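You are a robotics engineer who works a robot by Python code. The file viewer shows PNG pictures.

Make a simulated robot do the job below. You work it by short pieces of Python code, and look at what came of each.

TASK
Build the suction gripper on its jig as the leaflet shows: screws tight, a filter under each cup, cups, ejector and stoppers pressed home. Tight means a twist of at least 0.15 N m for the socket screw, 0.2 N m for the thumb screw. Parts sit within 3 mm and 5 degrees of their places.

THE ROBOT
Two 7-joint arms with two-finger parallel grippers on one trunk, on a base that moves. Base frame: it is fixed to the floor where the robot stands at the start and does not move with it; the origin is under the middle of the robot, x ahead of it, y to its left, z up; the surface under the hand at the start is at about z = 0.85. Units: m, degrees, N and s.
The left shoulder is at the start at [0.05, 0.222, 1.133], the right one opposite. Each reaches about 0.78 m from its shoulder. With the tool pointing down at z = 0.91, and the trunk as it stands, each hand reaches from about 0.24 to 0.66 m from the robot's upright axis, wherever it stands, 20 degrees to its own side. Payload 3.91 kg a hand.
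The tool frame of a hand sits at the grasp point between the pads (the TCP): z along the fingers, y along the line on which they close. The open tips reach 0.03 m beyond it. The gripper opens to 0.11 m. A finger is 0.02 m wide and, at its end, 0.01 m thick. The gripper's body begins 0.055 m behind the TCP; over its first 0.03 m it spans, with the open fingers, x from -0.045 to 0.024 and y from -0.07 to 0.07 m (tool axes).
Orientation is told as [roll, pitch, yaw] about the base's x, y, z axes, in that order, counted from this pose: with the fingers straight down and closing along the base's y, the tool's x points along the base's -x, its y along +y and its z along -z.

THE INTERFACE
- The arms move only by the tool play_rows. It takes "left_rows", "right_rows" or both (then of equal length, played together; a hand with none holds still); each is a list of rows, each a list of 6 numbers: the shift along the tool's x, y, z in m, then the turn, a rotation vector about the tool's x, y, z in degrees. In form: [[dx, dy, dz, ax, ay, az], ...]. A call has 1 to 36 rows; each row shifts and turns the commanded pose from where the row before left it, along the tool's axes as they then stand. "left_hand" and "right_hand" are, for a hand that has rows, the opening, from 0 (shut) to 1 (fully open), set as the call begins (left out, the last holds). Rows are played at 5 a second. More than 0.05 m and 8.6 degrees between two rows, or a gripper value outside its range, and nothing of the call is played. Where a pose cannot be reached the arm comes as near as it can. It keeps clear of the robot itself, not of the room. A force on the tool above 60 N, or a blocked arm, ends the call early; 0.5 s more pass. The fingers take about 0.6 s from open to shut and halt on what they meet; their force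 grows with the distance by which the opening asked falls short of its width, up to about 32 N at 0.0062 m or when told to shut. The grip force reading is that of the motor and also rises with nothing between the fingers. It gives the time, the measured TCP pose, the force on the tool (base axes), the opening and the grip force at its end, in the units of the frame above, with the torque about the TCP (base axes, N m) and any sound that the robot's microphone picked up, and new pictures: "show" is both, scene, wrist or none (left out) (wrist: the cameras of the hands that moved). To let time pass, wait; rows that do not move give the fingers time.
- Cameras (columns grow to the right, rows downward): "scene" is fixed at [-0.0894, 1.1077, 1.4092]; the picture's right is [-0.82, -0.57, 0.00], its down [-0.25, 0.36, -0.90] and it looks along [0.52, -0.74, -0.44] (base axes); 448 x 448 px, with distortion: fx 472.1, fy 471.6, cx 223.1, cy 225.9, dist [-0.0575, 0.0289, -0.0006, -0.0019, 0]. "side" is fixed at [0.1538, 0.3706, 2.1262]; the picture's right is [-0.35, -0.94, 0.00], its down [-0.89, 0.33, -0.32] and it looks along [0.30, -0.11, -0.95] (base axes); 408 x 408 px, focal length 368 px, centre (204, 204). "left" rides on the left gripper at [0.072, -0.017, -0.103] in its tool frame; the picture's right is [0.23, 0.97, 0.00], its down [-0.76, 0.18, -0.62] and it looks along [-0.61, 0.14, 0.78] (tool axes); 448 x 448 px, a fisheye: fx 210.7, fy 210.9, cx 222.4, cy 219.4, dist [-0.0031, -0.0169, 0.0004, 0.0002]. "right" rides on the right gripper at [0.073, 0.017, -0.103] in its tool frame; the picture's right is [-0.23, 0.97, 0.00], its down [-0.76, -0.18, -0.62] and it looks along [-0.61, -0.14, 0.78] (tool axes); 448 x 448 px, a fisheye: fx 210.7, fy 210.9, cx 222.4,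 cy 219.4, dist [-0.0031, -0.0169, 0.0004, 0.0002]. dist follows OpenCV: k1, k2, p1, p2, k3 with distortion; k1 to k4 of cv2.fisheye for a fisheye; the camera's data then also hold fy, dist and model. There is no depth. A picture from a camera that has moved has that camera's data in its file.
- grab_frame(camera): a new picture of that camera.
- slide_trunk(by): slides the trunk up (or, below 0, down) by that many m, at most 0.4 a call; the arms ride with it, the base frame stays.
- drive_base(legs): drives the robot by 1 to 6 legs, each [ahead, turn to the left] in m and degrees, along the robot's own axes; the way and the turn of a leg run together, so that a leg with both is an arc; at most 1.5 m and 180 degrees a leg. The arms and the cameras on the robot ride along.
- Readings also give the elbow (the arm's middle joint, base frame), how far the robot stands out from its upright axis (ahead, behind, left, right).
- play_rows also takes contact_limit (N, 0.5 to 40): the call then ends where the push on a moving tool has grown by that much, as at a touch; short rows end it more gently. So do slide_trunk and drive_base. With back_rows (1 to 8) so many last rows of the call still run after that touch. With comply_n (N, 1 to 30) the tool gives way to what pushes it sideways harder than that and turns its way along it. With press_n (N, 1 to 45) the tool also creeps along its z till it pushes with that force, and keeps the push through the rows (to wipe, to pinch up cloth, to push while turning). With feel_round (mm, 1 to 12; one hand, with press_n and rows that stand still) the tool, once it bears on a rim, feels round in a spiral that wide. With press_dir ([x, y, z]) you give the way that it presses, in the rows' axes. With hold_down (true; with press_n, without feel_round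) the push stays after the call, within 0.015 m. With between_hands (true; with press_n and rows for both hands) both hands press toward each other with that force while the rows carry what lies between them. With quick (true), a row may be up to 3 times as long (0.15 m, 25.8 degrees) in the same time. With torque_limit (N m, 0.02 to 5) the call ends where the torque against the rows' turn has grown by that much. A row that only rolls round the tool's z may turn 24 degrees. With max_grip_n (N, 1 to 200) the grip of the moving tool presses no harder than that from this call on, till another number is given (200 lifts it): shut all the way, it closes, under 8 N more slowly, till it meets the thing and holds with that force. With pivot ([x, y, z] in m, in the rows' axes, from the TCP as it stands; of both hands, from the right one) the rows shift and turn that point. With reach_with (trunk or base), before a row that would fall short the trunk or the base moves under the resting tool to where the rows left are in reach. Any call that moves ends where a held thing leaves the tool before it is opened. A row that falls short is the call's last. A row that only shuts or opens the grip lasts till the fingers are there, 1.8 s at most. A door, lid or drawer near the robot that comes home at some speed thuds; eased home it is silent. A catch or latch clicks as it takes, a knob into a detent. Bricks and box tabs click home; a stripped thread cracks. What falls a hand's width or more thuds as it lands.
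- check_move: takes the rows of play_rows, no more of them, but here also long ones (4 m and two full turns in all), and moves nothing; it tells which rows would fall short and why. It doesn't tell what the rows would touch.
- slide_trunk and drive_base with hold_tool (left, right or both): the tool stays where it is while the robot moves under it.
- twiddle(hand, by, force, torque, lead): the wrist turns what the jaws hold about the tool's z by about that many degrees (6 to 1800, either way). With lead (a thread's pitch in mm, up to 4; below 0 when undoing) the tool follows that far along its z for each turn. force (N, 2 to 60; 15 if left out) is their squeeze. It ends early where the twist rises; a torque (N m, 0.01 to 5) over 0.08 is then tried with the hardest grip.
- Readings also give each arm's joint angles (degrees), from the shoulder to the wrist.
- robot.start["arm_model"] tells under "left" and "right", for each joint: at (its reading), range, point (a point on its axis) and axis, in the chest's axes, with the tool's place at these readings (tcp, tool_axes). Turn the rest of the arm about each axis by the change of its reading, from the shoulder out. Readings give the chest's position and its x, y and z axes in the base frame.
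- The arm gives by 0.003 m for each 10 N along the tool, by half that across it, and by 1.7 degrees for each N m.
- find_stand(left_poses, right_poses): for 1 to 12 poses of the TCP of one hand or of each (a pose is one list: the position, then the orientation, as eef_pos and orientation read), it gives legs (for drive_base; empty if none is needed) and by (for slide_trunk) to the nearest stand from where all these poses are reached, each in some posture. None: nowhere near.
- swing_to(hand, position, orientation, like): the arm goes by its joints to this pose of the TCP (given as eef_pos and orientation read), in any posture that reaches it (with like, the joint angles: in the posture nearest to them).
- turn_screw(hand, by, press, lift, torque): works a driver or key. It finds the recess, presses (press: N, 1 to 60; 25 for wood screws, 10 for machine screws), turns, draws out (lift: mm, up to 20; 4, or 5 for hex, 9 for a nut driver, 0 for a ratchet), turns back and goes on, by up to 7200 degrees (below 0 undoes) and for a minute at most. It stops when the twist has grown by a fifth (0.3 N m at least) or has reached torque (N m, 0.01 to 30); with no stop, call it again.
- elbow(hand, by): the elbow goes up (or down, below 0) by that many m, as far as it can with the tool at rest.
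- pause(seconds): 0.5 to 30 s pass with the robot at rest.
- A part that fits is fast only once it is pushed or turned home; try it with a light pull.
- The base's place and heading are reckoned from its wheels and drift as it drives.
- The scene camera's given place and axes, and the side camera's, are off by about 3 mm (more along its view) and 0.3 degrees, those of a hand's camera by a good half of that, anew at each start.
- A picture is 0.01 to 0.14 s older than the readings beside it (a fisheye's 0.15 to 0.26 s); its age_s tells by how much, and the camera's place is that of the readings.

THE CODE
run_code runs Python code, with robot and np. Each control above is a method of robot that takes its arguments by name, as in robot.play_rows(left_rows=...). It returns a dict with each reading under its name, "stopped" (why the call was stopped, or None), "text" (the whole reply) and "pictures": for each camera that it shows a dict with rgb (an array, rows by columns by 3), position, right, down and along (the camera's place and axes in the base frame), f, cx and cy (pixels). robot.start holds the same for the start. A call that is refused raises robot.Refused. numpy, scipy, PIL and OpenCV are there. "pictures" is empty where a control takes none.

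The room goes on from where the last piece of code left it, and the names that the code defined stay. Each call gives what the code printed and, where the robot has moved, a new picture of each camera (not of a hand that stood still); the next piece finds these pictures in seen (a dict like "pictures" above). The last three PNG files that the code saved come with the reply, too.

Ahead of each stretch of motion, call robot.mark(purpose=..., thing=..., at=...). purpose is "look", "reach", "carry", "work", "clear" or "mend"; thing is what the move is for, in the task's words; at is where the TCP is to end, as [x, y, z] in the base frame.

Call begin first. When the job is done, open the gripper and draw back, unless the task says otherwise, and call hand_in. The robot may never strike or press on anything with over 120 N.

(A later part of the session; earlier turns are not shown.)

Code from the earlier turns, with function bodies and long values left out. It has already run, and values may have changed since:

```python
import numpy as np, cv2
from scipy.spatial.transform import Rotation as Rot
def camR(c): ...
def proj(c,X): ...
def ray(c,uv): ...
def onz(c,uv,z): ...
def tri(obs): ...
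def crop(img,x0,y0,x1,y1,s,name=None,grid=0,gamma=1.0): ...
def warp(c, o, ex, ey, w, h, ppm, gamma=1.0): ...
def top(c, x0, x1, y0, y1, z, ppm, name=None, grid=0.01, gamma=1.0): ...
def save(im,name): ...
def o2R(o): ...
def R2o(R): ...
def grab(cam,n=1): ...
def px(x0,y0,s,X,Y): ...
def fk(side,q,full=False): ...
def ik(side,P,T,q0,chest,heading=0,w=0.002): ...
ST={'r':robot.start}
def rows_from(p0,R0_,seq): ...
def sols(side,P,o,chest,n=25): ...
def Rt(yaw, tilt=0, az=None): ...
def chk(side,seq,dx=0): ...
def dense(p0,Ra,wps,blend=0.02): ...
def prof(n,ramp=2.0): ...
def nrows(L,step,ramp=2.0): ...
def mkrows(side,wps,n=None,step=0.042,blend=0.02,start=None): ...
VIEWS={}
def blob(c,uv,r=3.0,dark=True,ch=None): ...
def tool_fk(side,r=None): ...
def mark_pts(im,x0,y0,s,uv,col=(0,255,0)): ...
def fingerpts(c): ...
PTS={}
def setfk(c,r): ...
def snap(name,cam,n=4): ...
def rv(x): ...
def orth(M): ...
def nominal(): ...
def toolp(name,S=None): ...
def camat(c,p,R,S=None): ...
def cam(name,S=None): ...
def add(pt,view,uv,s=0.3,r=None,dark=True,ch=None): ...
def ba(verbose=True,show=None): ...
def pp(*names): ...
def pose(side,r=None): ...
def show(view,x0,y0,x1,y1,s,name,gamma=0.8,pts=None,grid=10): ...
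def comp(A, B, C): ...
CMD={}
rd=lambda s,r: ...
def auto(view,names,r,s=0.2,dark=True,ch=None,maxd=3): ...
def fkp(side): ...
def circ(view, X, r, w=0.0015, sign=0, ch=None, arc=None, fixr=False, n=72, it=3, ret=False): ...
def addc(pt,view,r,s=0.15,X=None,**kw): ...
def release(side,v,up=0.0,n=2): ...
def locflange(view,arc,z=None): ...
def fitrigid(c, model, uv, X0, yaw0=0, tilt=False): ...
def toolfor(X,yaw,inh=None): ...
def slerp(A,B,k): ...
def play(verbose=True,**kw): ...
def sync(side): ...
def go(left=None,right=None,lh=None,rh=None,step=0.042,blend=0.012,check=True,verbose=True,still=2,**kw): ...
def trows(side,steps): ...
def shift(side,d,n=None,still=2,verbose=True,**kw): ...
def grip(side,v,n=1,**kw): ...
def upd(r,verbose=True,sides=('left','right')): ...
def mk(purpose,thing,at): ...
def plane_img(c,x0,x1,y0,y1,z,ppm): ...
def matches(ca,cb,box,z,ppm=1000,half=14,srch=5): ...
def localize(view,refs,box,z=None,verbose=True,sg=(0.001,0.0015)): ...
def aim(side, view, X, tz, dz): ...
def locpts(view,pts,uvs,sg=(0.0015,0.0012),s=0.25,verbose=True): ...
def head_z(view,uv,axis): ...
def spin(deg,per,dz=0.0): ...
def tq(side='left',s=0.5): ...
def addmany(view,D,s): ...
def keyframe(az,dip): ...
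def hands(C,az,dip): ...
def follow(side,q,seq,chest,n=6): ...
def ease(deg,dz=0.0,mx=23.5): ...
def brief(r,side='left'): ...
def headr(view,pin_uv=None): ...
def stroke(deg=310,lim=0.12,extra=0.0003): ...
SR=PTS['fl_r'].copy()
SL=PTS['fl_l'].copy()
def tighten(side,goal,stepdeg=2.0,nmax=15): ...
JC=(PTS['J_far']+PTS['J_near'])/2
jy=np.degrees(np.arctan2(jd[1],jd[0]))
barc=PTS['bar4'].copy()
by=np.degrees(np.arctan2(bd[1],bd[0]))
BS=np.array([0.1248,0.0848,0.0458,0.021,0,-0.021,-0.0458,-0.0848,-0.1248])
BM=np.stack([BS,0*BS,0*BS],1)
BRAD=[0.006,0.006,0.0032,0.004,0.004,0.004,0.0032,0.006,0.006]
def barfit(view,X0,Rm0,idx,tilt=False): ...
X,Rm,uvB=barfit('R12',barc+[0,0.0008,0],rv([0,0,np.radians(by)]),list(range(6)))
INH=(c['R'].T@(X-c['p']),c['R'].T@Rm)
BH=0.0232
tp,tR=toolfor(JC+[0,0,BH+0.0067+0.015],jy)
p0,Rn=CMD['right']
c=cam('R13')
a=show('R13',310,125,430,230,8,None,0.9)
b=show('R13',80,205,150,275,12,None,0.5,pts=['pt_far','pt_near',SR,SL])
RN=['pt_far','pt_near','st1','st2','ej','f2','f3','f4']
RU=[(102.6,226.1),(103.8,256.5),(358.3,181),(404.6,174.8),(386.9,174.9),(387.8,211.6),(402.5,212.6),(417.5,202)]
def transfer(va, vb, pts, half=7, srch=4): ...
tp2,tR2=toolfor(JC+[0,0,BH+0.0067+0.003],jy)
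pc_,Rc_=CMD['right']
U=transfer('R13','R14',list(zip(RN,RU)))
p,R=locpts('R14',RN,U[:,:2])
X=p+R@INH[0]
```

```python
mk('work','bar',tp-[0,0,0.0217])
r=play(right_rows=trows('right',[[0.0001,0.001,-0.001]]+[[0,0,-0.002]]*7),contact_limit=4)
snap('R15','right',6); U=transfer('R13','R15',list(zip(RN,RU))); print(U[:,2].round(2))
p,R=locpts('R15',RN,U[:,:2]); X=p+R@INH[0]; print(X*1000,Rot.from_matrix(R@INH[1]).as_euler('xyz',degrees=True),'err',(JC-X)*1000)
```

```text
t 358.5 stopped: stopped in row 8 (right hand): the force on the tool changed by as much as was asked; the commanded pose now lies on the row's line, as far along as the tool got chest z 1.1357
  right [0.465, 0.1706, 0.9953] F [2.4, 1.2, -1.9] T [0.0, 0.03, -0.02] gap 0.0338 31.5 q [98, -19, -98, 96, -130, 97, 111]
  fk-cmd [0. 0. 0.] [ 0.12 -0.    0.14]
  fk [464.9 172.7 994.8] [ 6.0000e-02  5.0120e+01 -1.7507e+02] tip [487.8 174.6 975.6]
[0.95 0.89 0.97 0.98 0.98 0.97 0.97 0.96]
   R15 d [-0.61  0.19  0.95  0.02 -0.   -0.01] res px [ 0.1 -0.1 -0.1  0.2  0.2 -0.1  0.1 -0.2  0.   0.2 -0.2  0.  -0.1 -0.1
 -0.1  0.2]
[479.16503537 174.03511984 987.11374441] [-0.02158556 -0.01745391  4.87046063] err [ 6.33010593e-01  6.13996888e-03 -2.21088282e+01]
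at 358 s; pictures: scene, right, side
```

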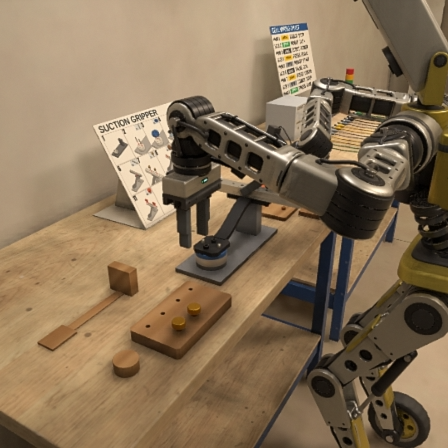

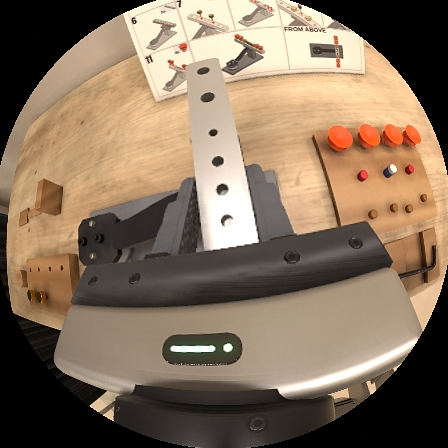

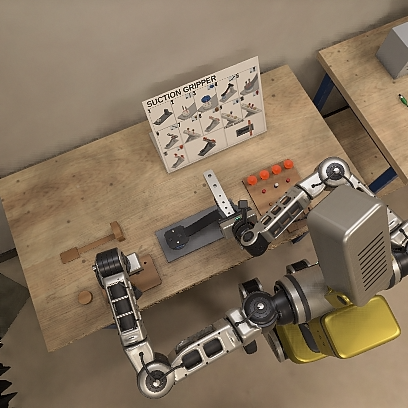

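```python
p0,Rn=CMD['right']; mk('clear','bar',p0+[0,0,0.06]); r=grip('right',0.55,1)
t=PTS['th1']; mk('reach','first thumb screw',[t[0],t[1],0.913])
r=go(right=[(p0+[-0.01,0,0.06],Rn),([0.47,-0.1,1.08],Rt(-170,30,5)),([0.48,-0.36,1.06],Rt(-150,10,5))],left=[([t[0],t[1],0.99],Rt(5)),([t[0],t[1],0.937],Rt(5))],step=0.042)
snap('L48','left',6); snap('scene6','scene',8); snap('side6','side',8); snap('R16','right',6)
show('L48',150,130,310,240,8,'a.png',0.8)
BC=np.r_[JC[:2],0.9875]; BR=rv([0,0,np.radians(jy)]); BP=BC+BM@BR.T
show('side6',195,160,255,255,10,'b.png',0.8,pts=list(BP))
a=crop(VIEWS['scene1'],165,295,210,335,16,None,10,0.7); save(a,'c.png')
```

```text
t 359.0 stopped: None chest z 1.1358
  right [0.465, 0.1706, 0.9953] F [0.1, 0.4, 0.2] T [0.01, 0.05, 0.01] gap 0.0609 0.0 q [98, -19, -98, 96, -130, 97, 111]
  fk-cmd [ 0.3 -0.2  0.3] [ 0.11 -0.03 -0.01]
  fk [465.2 172.4 995.2] [ 3.000e-02  5.015e+01 -1.752e+02] tip [488.1 174.3 975.9]
t 362.9 stopped: None chest z 1.135
  left [0.3642, 0.5475, 0.9377] F [0.3, -0.4, 0.2] T [0.01, -0.02, -0.02] gap 0.0442 0.1 q [69, 107, -76, 104, 94, -82, 2]
  right [0.4794, -0.3611, 1.0618] F [-0.3, 0.9, 0.2] T [0.0, 0.01, 0.02] gap 0.0609 0.1 q [98, 79, -76, 114, -84, 101, 5]
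  fk-cmd [ 2.1 -1.9  0.6] [ 0.09 -0.22 -0.32]
  fk [365.  547.5 937.6] [ 0.07 -0.22  4.68] tip [365.1 547.5 907.6]
  fk-cmd [ 0.4 -1.4  1.3] [0.28 0.03 0.03]
  fk [ 480.4 -361.4 1061.3] [   4.      9.17 -149.67] tip [ 485.6 -360.8 1031.8]
at 363 s; pictures: scene, right, left, side, a.png, b.png, c.png
```

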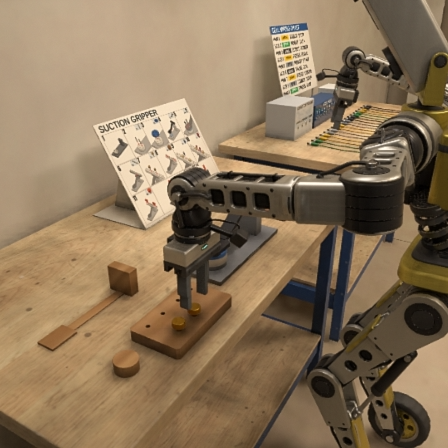

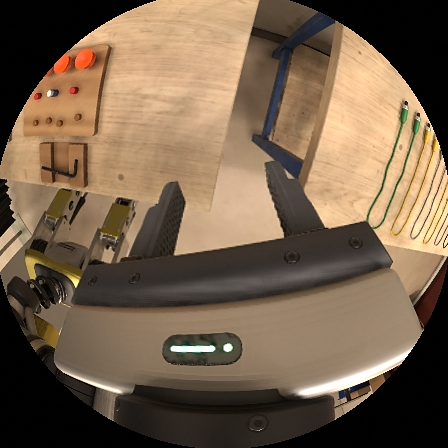

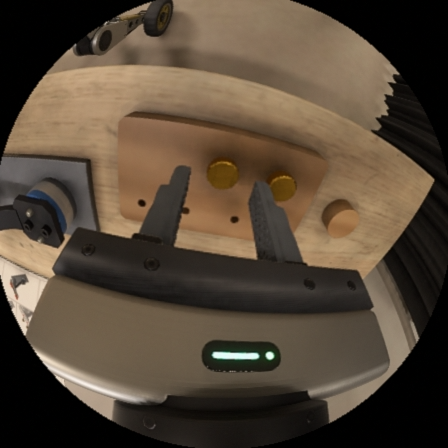

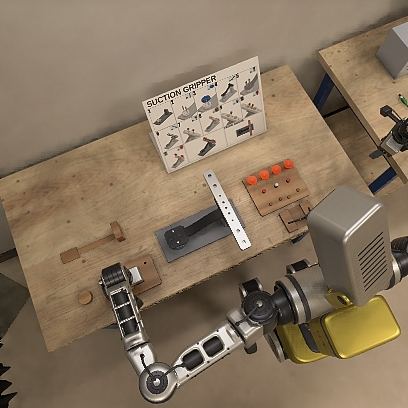

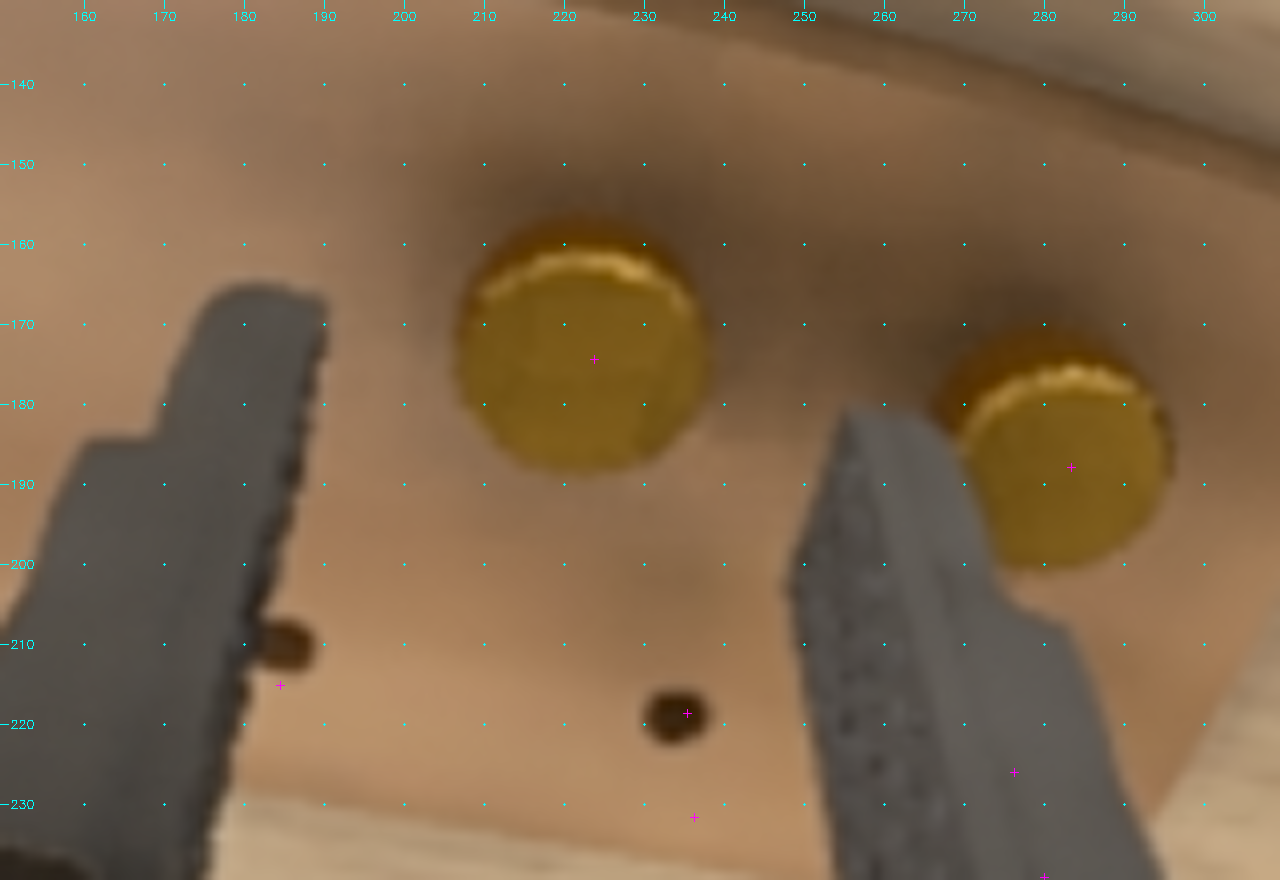

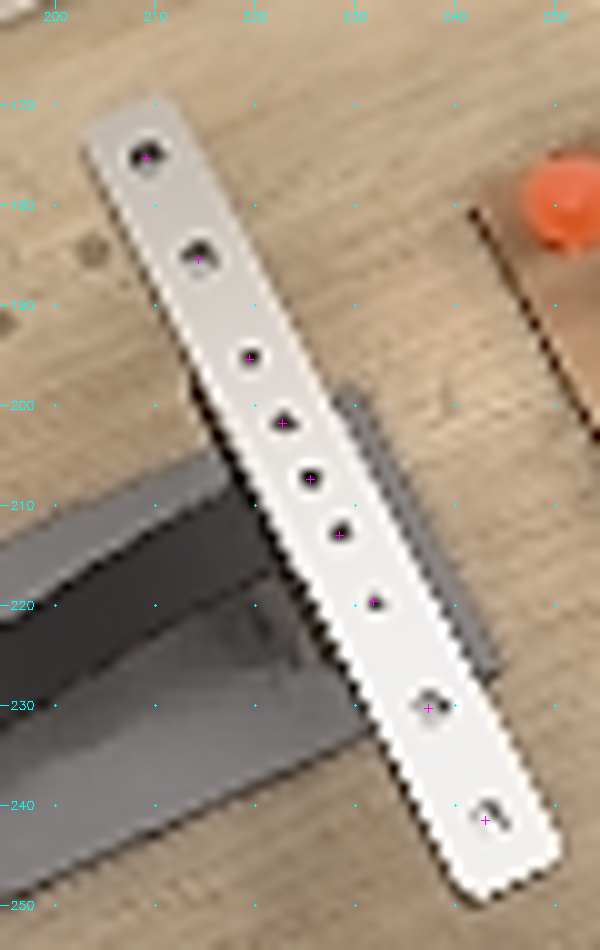

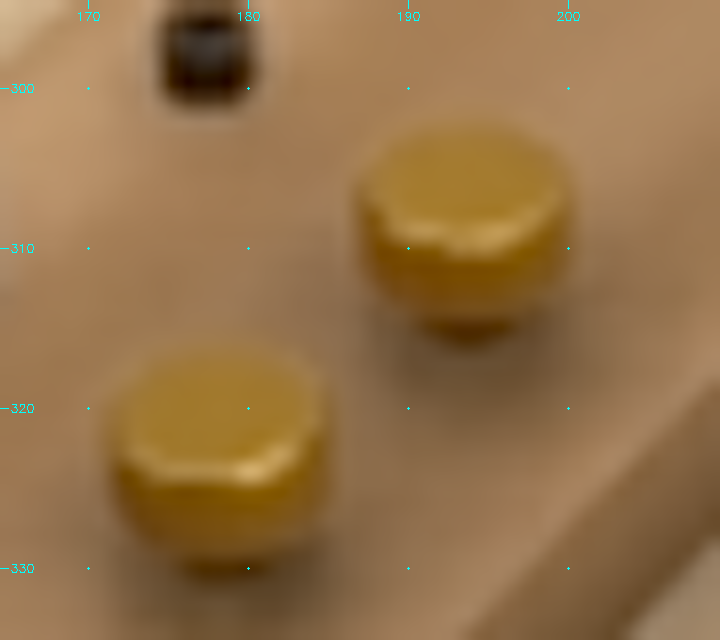

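```python
import inspect
import os,glob
print(sorted(glob.glob('*.png'),key=os.path.getmtime)[-60:]); print(os.getcwd())
print(list(VIEWS))
pp('th','pin1')
print(np.round(np.array(BP)*1000,1))
```

```text
['a.png', 'b.png', 'c.png']
/workdir/runs/start0
['d_left', 'd_right', 'scene1', 'side1', 'L1', 'Rleaf', 's_left', 's_right', 'side0', 'side2', 'L2', 'L3', 'L4', 'L5', 'tmp', 'L6', 'L7', 'L8', 'scene2', 'L9', 'L10', 'L11', 'L12', 'L13', 'scene3', 'L14', 'L15', 'L16', 'L17', 'R1', 'L18', 'L19', 'L20', 'L21', 'L22', 'scene4', 'side3', 'L23', 'L24', 'L25', 'L26', 'L27', 'L28', 'L29', 'L30', 'L31', 'L32', 'L33', 'L34', 'L35', 'L36', 'L37', 'R2', 'L38', 'R3', 'R4', 'L39', 'L40', 'R5', 'L41', 'R6', 'L42', 'L43', 'L44', 'tmp2', 'R7', 'L45', 'L46', 'R8', 'R9', 'R10', 'L47', 'R11', 'side4', 'R12', 'R13', 'side5', 'scene5', 'R14', 'R15', 'L48', 'scene6', 'side6', 'R16']
pin1 [415.8 578.9 892.8]
th1 [362.9 549.4 893.3]
th2 [358.7 599.2 893.5]
pin1base [415.9 579.  873.2]
[[604.1 184.6 987.5]
 [564.3 181.2 987.5]
 [525.4 177.9 987.5]
 [500.7 175.8 987.5]
 [479.8 174.  987.5]
 [458.9 172.3 987.5]
 [434.2 170.2 987.5]
 [395.3 166.9 987.5]
 [355.4 163.5 987.5]]
at 363 s; pictures: none, as the robot has not moved
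```

```python
a=crop(cam('L48'),0,0,448,448,2,None,0,0.8); save(a,'a.png')
show('L48',180,140,320,240,7,'b.png',pts=['th1','th2','pin1base'])
save(crop(cam('Rleaf'),0,0,448,448,2,None,0,1.0),'c.png')
```

```text
at 363 s; pictures: a.png, b.png, c.png
```

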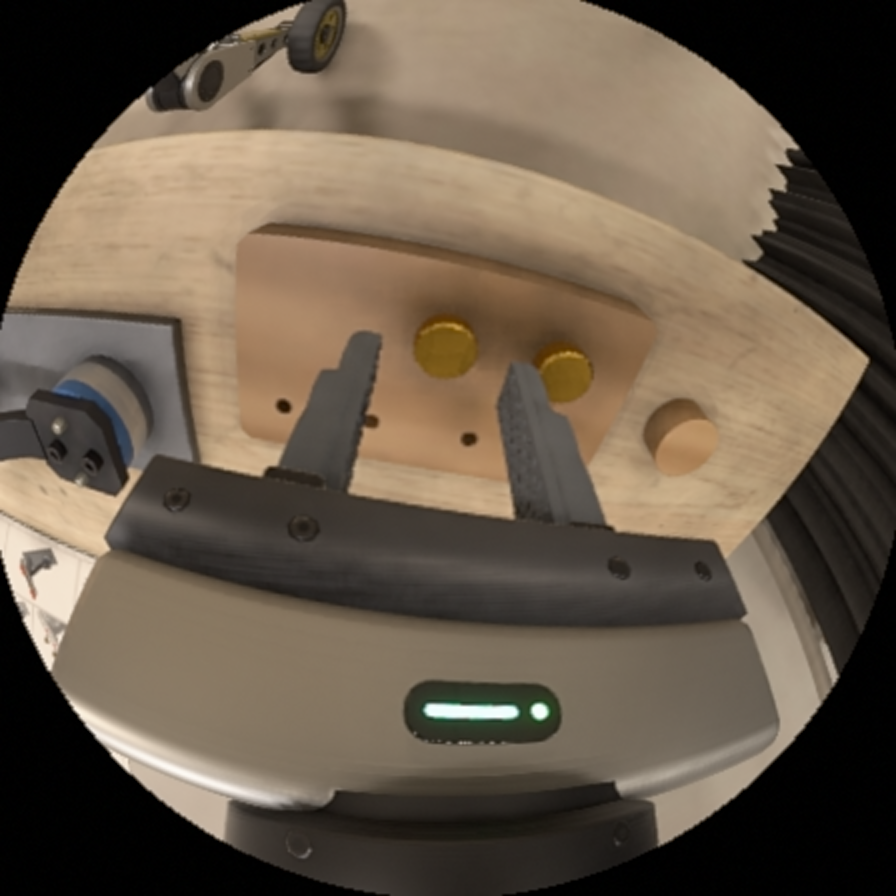

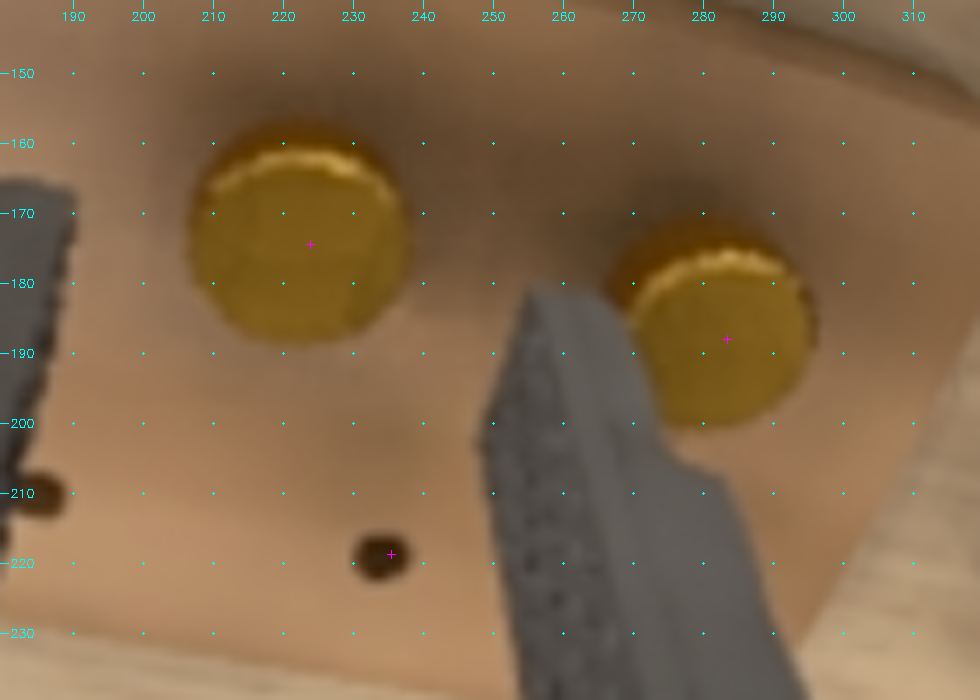

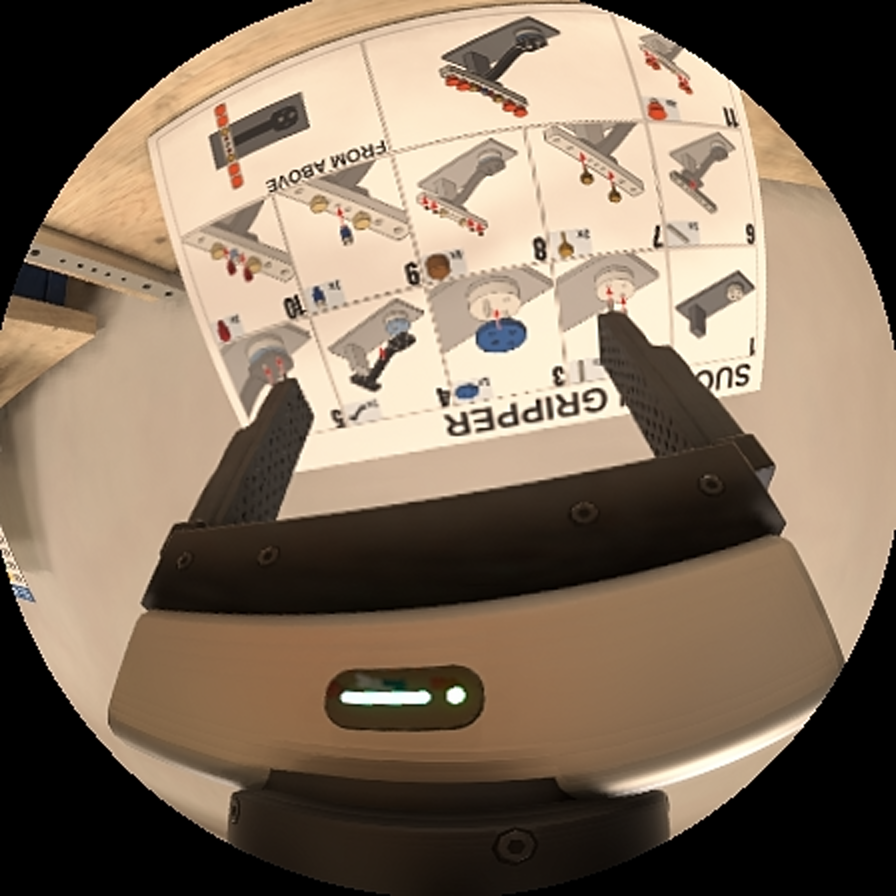

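```python
p,R=locpts('L48',['th1','th2','pin1base'],[(222.3,175.0),(282.5,188.3),(234,219.1)])
print((p*1000).round(1),R2o(R).round(2), (pose('left')[0]*1000).round(1),(CMD['left'][0]*1000).round(1))
print(aim('left','L48',PTS['th1'],0.024,0)*1000)
for v in ['L48']:
    X,r,e=circ(v,PTS['th1']-[0,0,0.0015],0.0115,w=0.002,ch=[0.5,0.3,-1.5],arc=[(-110,110)],sign=0); print(X*1000,r*1000,e)
print(R2o(CMD['left'][1]))
```

```text
L48 d [-0.35  1.06 -0.82  0.01 -0.    0.  ] res px [ 0.  -0.1 -0.2  0.1  0.2  0.1]
[364.6 548.5 936.7] [ 0.08 -0.23  4.69] [365.  547.5 937.6] [364.1 548.2 937.3]
[-1.8328871   0.84288388  0.        ]
[363.54072325 549.75817723 891.77015188] 12.562255726518517 0.1228248162600267
[ 0.02200436 -0.06748654  4.90517281]
at 363 s; pictures: none, as the robot has not moved
```

```python
mk('reach','first thumb screw',[0.363,0.5494,0.9115])
r=shift('left',[-0.0014,0.0009,-0.0255],n=5,still=1,contact_limit=5)
r=grip('left',0.0,2)
snap('L49','left'); show('L49',160,130,300,250,7,'a.png',pts=['th1','th2','pin1base'])
```

```text
t 364.6 stopped: None chest z 1.135
  left [0.3636, 0.551, 0.9112] F [0.0, -1.1, -0.8] T [0.0, 0.04, -0.04] gap 0.0442 0.1 q [67, 106, -80, 103, 94, -77, 1]
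  fk-cmd [ 0.3  1.6 -0.1] [ 0.08 -0.1  -0.06]
  fk [363.1 550.7 911.7] [ 0.09 -0.17  4.84] tip [363.2 550.8 881.7]
t 365.4 stopped: None chest z 1.135
  left [0.3633, 0.5499, 0.9123] F [-0.4, -0.1, 0.4] T [0.06, -0.02, 0.03] gap 0.0237 32.2 q [67, 106, -80, 103, 94, -77, 1]
  fk-cmd [ 0.7 -0.1 -0.3] [ 0.09 -0.06 -0.16]
  fk [363.6 550.  911.5] [ 0.13 -0.17  4.73] tip [363.7 550.1 881.5]
at 365 s; pictures: scene, left, side, a.png
```

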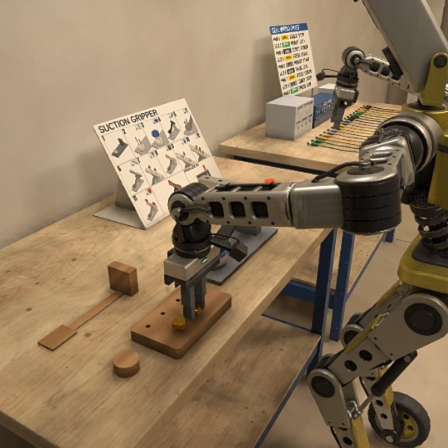

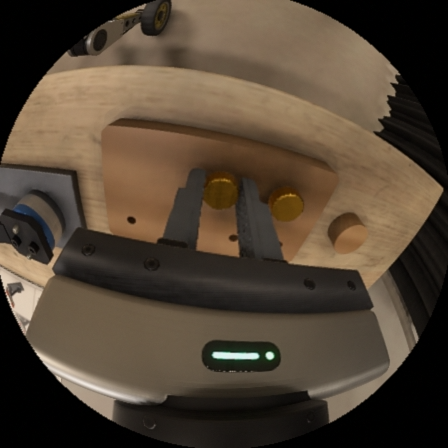

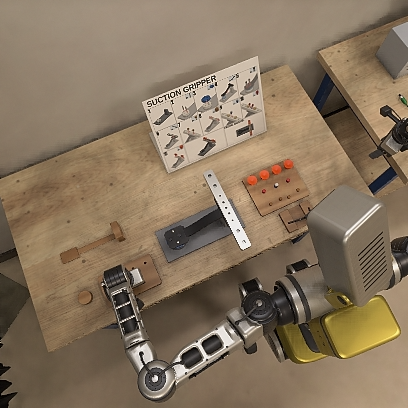

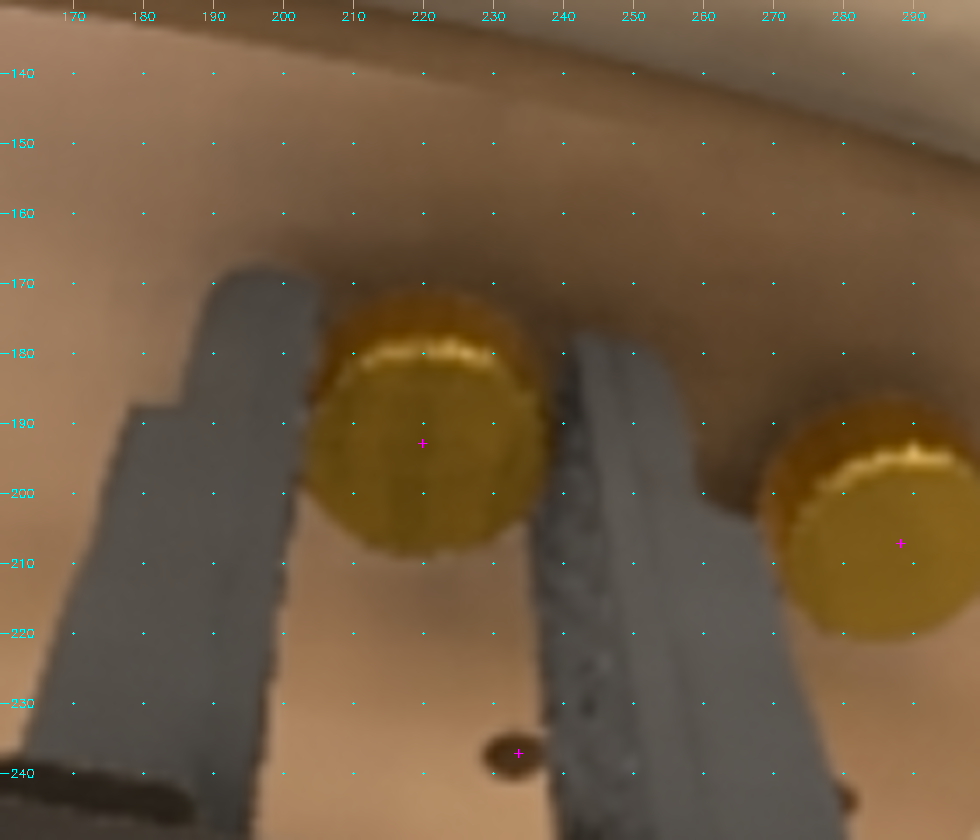

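```python
def inhand(view,tz,r,**kw):
    # centre of a circle about the tool's axis at tool z=tz, in tool axes
    p,R=toolp(view); X,r1,e=circ(view,p+tz*R[:,2],r,**kw); return R.T@(X-p),r1,e
for v in ['L49']:
    print(inhand(v,0.0192,0.012,w=0.002,ch=[0.5,0.3,-1.5],arc=[(-60,60)],fixr=True))
    print(inhand(v,0.0192,0.012,w=0.002,ch=[0.5,0.3,-1.5],arc=[(-110,110)]))
    print(inhand(v,0.027,0.012,w=0.002,ch=[0.5,0.3,-1.5],arc=[(120,240)],fixr=True))
p,R=pose('left')
H=np.r_[BP[2][:2],1.060]
W=[(p+[0,0,0.055],R),(np.array([0.395,0.48,1.05]),Rt(30)),(H,Rt(120))]
rows=mkrows('left',W,step=0.042,blend=0.03,start=CMD['left']); print(len(rows))
print(robot.check_move(left_rows=rows[:36])['text'][:400])
print(chk('left',[(p+[0,0,0.055],R),(np.array([0.395,0.48,1.05]),Rt(30)),(H,Rt(120)),(H-[0,0,0.03],Rt(120)),(H-[0,0,0.03],Rt(20)),(H-[0,0,0.03],Rt(-80)),(H-[0,0,0.03],Rt(-190))]))
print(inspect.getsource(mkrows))
```

```text
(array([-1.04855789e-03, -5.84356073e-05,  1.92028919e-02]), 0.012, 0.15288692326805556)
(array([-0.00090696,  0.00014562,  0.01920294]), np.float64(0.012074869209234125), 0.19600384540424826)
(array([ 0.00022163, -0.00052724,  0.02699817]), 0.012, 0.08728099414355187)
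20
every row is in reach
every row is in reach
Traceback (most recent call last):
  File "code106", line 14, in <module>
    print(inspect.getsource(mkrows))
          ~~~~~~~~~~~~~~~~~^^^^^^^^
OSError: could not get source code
at 365 s; pictures: scene, side
```

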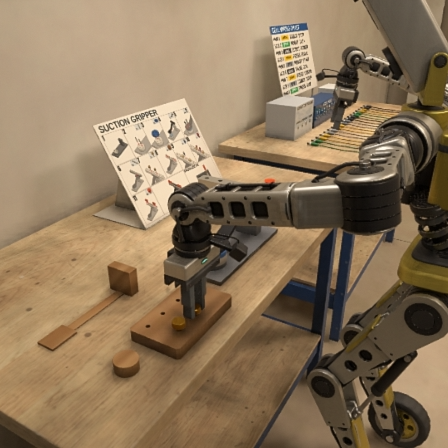

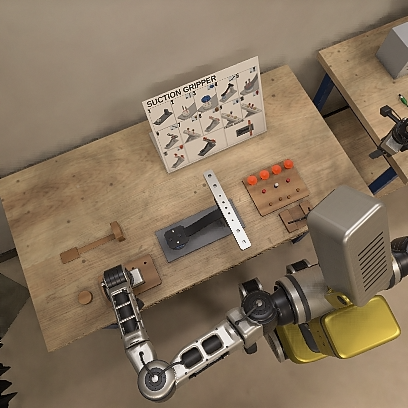

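```python
H=np.r_[BP[2][:2],1.060]
mk('carry','first thumb screw',[H[0],H[1],1.03])
r=shift('left',[0,0,0.05],n=6,still=1)
snap('L50','left'); snap('scene7','scene')
p,R=pose('left')
a=show('L50',180,140,270,230,8,'a.png',pts=[p+R[:,2]*t for t in (0.03,0.04,0.05,0.06,0.07)])
u=proj(cam('scene7'),p)[0].astype(int)
show('scene7',u[0]-35,u[1]-10,u[0]+35,u[1]+60,12,'b.png',pts=[p+R[:,2]*t+R[:,0]*0.02 for t in (0.02,0.03,0.04,0.05,0.06,0.07)])
```

```text
t 366.9 stopped: None chest z 1.135
  left [0.3618, 0.5496, 0.9626] F [0.3, 0.0, -0.9] T [0.01, 0.01, 0.01] gap 0.0237 31.6 q [69, 108, -72, 103, 96, -87, 1]
  fk-cmd [ 0.3 -1.   0.7] [-0.02 -0.   -0.05]
  fk [363.7 549.  962.3] [ 0.05 -0.12  4.79] tip [363.7 549.  932.3]
at 367 s; pictures: scene, left, side, a.png, b.png
```

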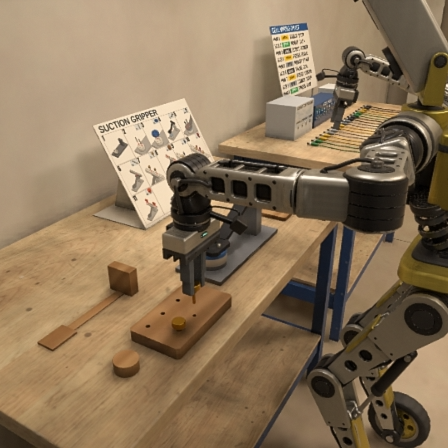

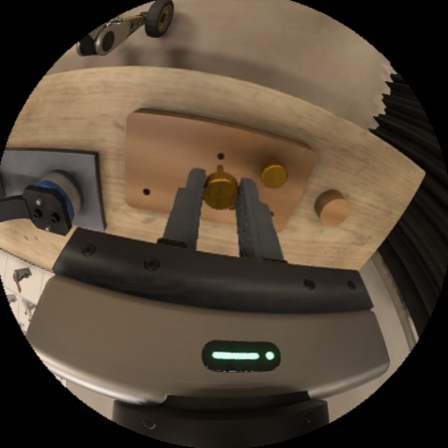

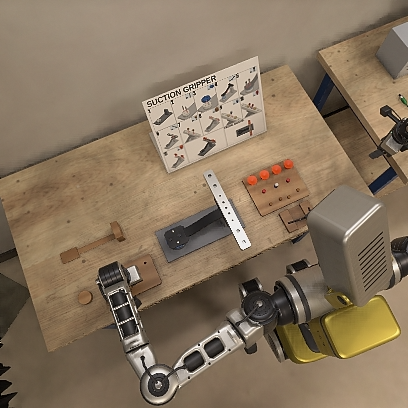

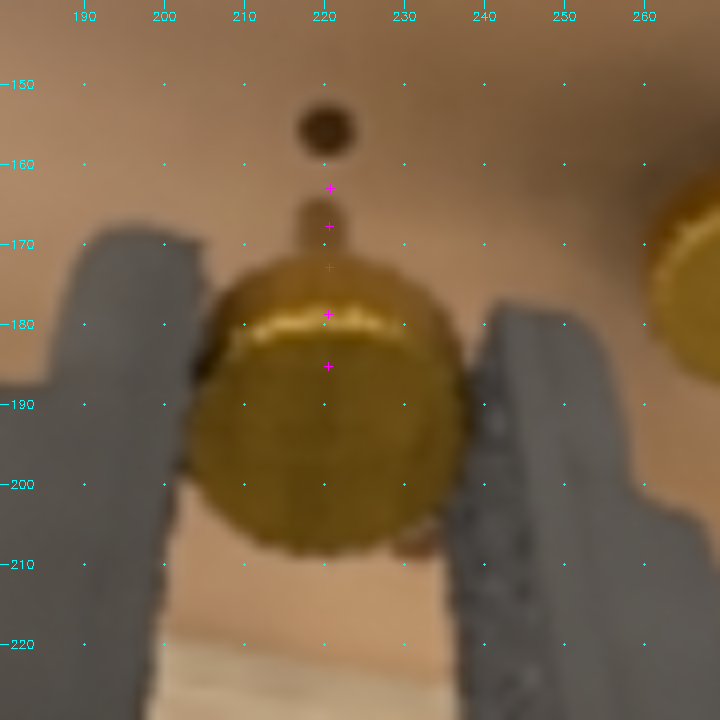

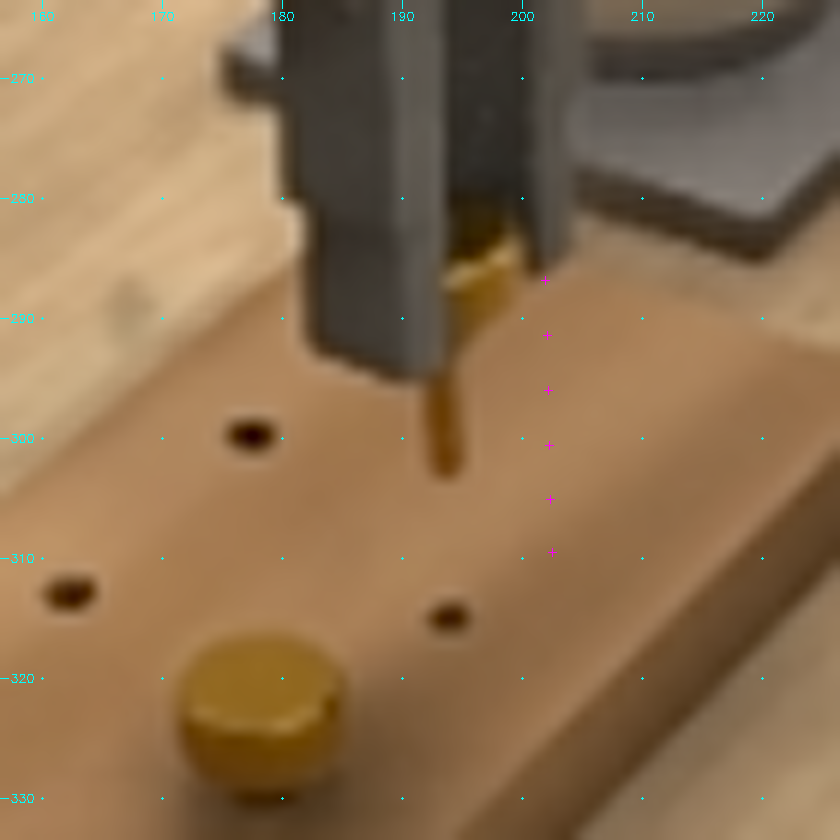

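```python
p,R=CMD['left']
H=np.r_[BP[2][:2],1.060]
r=go(left=[(np.array([0.385,0.50,1.055]),Rt(22)),(np.array([0.50,0.24,1.072]),Rt(105)),(H,Rt(120))],blend=0.03)
snap('L51','left')
p,R=pose('left')
show('L51',120,90,320,260,5,'a.png',pts=list(BP)+[p+R[:,2]*0.06])
```

```text
t 371.3 stopped: None chest z 1.1372
  left [0.5257, 0.1771, 1.0597] F [-0.2, 0.3, -0.9] T [0.02, 0.01, -0.02] gap 0.0237 32.3 q [129, 38, -120, 102, 118, -82, 172]
  fk-cmd [-0.  -0.8  0. ] [ 0.02 -0.08 -0.17]
  fk [ 525.4  177.2 1060. ] [-8.0000e-02  2.0000e-02  1.1983e+02] tip [ 525.4  177.2 1030. ]
at 371 s; pictures: scene, left, side, a.png
```

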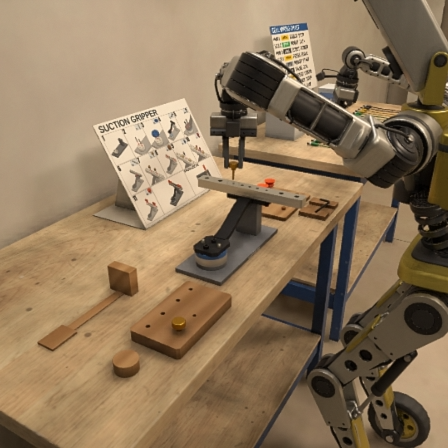

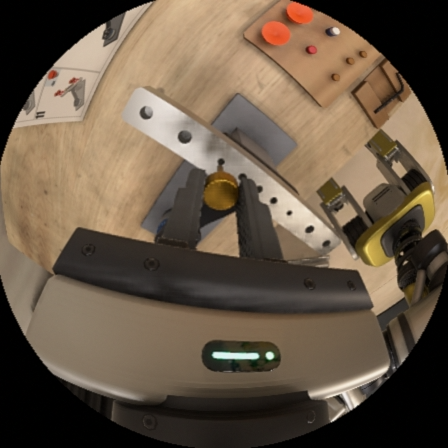

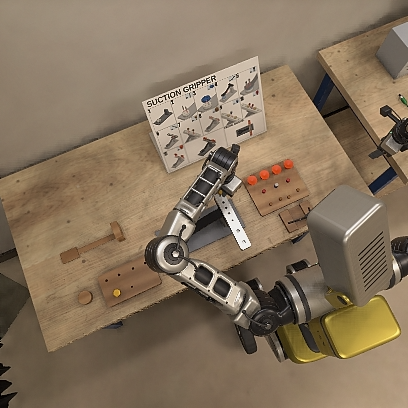

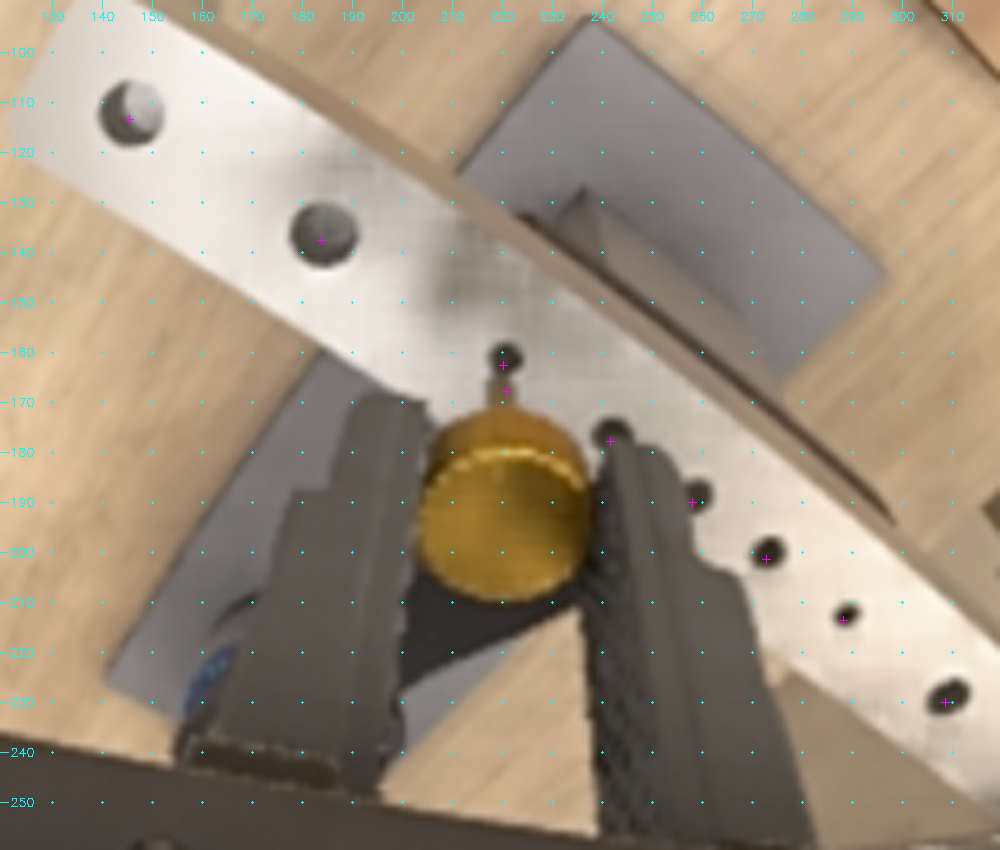

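```python
BP=np.array(BP); BM=np.array(BM)
BR=rv([0,0,np.radians(4.86)]); BX=BP[4].copy()
print(BM*1000)
def tooltz(view,uv,tz):
    c=cam(view); p,R=toolp(view); d=R.T@ray(c,uv)[0]; o=R.T@(c['position']-p); return o+d*(tz-o[2])/d[2]
def barloc(view,idx,verbose=True):
    # hand's place relative to the bar, from the holes
    c=cam(view); uv=[]
    for i in idx:
        X,r_,e=circ(c,BP[i],BRAD[i],sign=1,w=0.002); uv.append(proj(c,X)[0])
        if verbose: print('   hole',i,((X-BP[i])*1000).round(2),'r %.2f e %.2f'%(r_*1000,e))
    return locpts(view,list(BP[idx]),uv,verbose=verbose)
p,R=barloc('L51',[0,1,2,5,6,7,8]); print((p*1000).round(2),R2o(R).round(2))
for tz in (0.058,0.06,0.062): print(tooltz('L51',(219.6,167.3),tz)*1000)
show('L51',205,150,235,180,25,'a.png',pts=list(BP)+[p+R[:,2]*0.06],grid=2)
for t in ([0,0,0.06],[0,-0.001,0.06]): print((BP[2]-(p+R@t))*1000)
```

```text
[[ 124.8    0.     0. ]
 [  84.8    0.     0. ]
 [  45.8    0.     0. ]
 [  21.     0.     0. ]
 [   0.     0.     0. ]
 [ -21.    -0.    -0. ]
 [ -45.8   -0.    -0. ]
 [ -84.8   -0.    -0. ]
 [-124.8   -0.    -0. ]]
   hole 0 [ 0.05 -0.97  0.  ] r 5.93 e 0.05
   hole 1 [ 0.25 -0.97  0.  ] r 5.90 e 0.04
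   hole 2 [ 0.41 -1.05  0.  ] r 3.06 e 0.07
   hole 5 [ 0.52 -1.3   0.  ] r 3.77 e 0.12
   hole 6 [ 0.43 -1.3   0.  ] r 2.78 e 0.08
   hole 7 [ 0.51 -1.25  0.  ] r 5.58 e 0.09
   hole 8 [ 0.56 -1.47  0.  ] r 5.78 e 0.09
   L51 d [-0.21  1.01  0.31  0.    0.   -0.07] res px [-0.1 -0.1  0.1 -0.1  0.1  0.  -0.   0.1 -0.1  0.  -0.  -0.  -0.1  0. ]
[ 525.18  178.16 1060.34] [-8.0000e-02  1.0000e-02  1.1976e+02]
[ 1.06412468 -1.10480393 58.        ]
[ 0.16814636 -0.92096242 60.        ]
[-0.72783196 -0.73712091 62.        ]
[  0.17127713  -0.26957636 -12.84313387]
[ -0.69681943  -0.76596985 -12.84449244]
at 371 s; pictures: a.png
```

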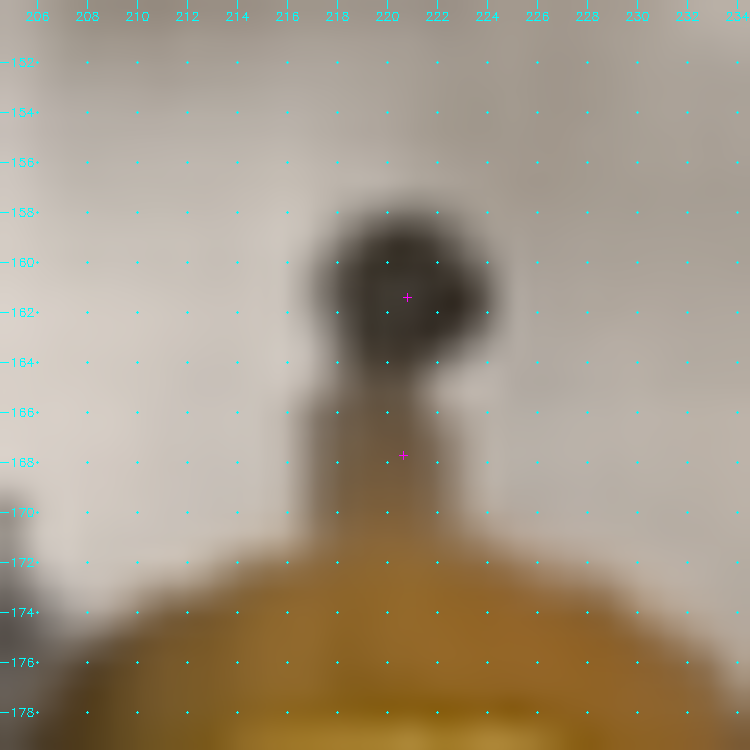

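```python
steps=[[-0.0005,-0.0005,-0.004],[-0.0001,-0.0001,-0.004]]+[[0,0,-0.003]]*3+[[0,0,-0.004]]*4+[[0,0,-0.002]]*4
r=play(left_rows=trows('left',steps),contact_limit=4)
snap('L52','left'); show('L52',160,130,300,250,7,'a.png',pts=list(BP))
```

```text
t 372.8 stopped: stopped in row 5 (left hand): the force on the tool changed by as much as was asked; the commanded pose now lies on the row's line, as far along as the tool got chest z 1.1368
  left [0.5232, 0.1778, 1.0496] F [-0.3, -0.3, -0.5] T [0.0, 0.02, 0.0] gap 0.0237 32.2 q [130, 38, -123, 103, 119, -79, 172]
  fk-cmd [0. 0. 0.] [ 0.02  0.01 -0.2 ]
  fk [ 522.8  176.4 1049.7] [-2.0000e-02 -1.0000e-02  1.1975e+02] tip [ 522.8  176.4 1019.7]
at 373 s; pictures: scene, left, side, a.png
```

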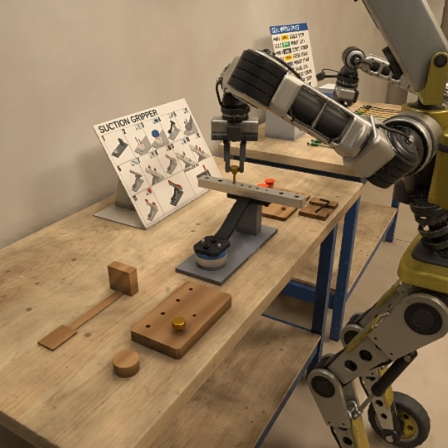

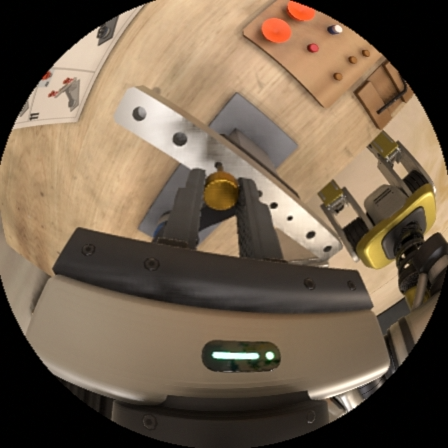

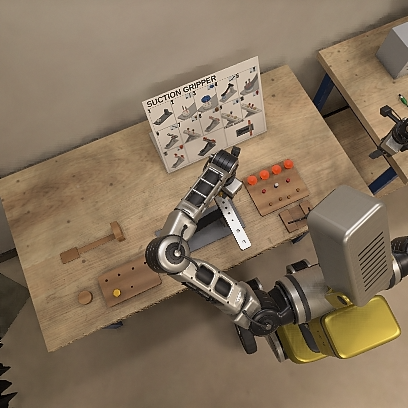

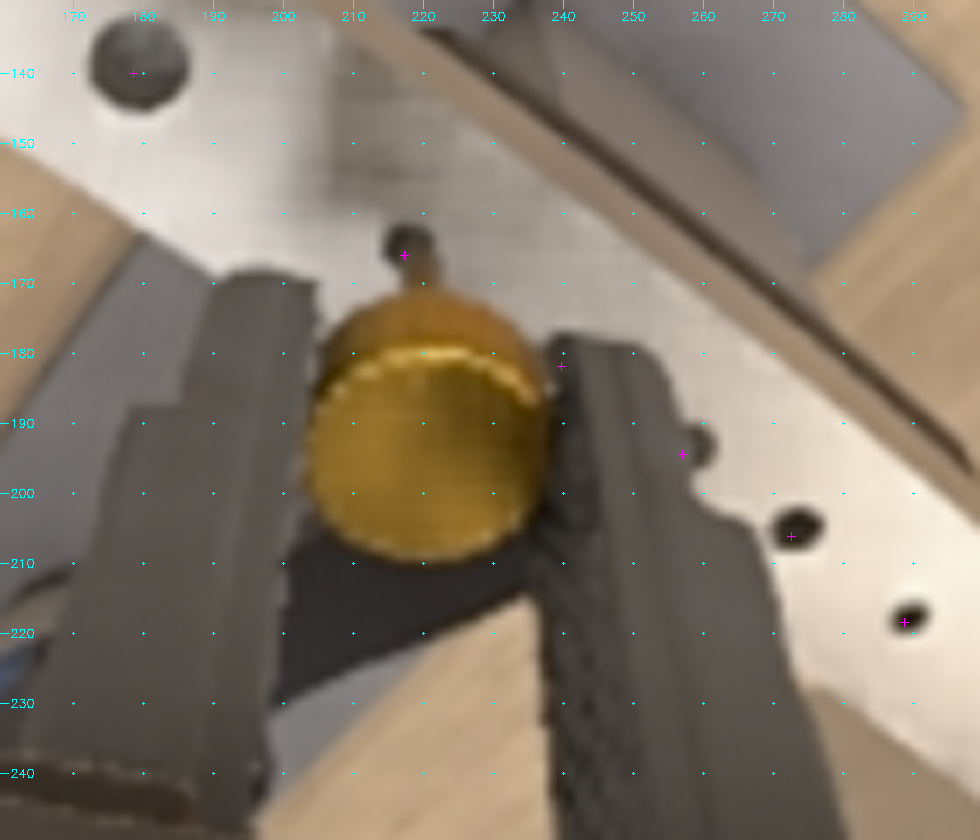

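```python
p,R=barloc('L52',[0,1,5,6,7,8]); print((p*1000).round(2),R2o(R).round(2))
for t in ([0,0,0.06],[0,-0.0008,0.06],[0.0008,-0.001,0.0585]): print((BP[2]-(p+R@t))*1000)
show('L52',205,150,235,180,25,'a.png',pts=list(BP)+[p+R[:,2]*0.06],grid=2)
print(ST['r']['text'])
```

```text
hole 0 [ 0.06 -1.3   0.  ] r 5.99 e 0.04
   hole 1 [ 0.16 -1.29  0.  ] r 5.91 e 0.05
   hole 5 [ 0.07 -1.29  0.  ] r 3.78 e 0.09
   hole 6 [-0.29 -1.04  0.  ] r 2.74 e 0.09
   hole 7 [ 0.08 -0.85  0.  ] r 5.60 e 0.12
   hole 8 [ 0.05 -0.79  0.  ] r 5.63 e 0.14
   L52 d [-0.08  1.19 -0.05  0.   -0.01  0.06] res px [-0.   0.   0.   0.1 -0.1  0.1 -0.1 -0.2  0.2 -0.1  0.2 -0.1]
[ 522.75  177.59 1049.67] [-4.000e-02 -1.000e-02  1.198e+02]
[ 2.65560375  0.30425893 -2.16717391]
[ 1.96141647 -0.09336371 -2.16768233]
[ 1.39093576  0.50213323 -3.66766071]
time_s: 372.8
left_eef_pos: [0.5232, 0.1778, 1.0496]
left_orientation: [0.0, 0.0, 119.8]
left_wrist_force: [-0.3, -0.3, -0.5]
left_ft_torque: [0.0, 0.02, 0.0]
left_finger_gap: 0.0237
left_grasp_force: 32.2
left_joint angles: [130.1, 37.8, -123.0, 102.8, 119.1, -78.7, 172.4]
left_elbow: [0.3356, 0.3905, 1.2838]
right_eef_pos: [0.4803, -0.3598, 1.0609]
right_orientation: [4.0, 9.2, -149.8]
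right_wrist_force: [0.3, 0.1, 0.0]
right_ft_torque: [-0.01, 0.01, -0.01]
right_finger_gap: 0.0609
right_grasp_force: 0.1
right_joint angles: [100.3, 79.6, -78.7, 114.0, -84.2, 99.9, 5.5]
right_elbow: [0.2169, -0.5145, 1.1541]
left joints allow a turn about the tool's z of: [350.0, 0.0]
trunk travel left (down, up): [-0.378, 0.104]
robot x, y, heading: [0.0907, -0.004, 0.3]
stands out: [0.506, 0.293, 0.464, 0.574]
chest position: [0.0932, -0.0007, 1.1368]
chest axes: [[1.0, 0.0042, 0.0], [-0.0042, 1.0, 0.0], [0.0, 0.0, 1.0]]
stops so far: 1
stopped in row 5 (left hand): the force on the tool changed by as much as was asked; the commanded pose now lies on the row's line, as far along as the tool got
at 373 s; pictures: a.png
```

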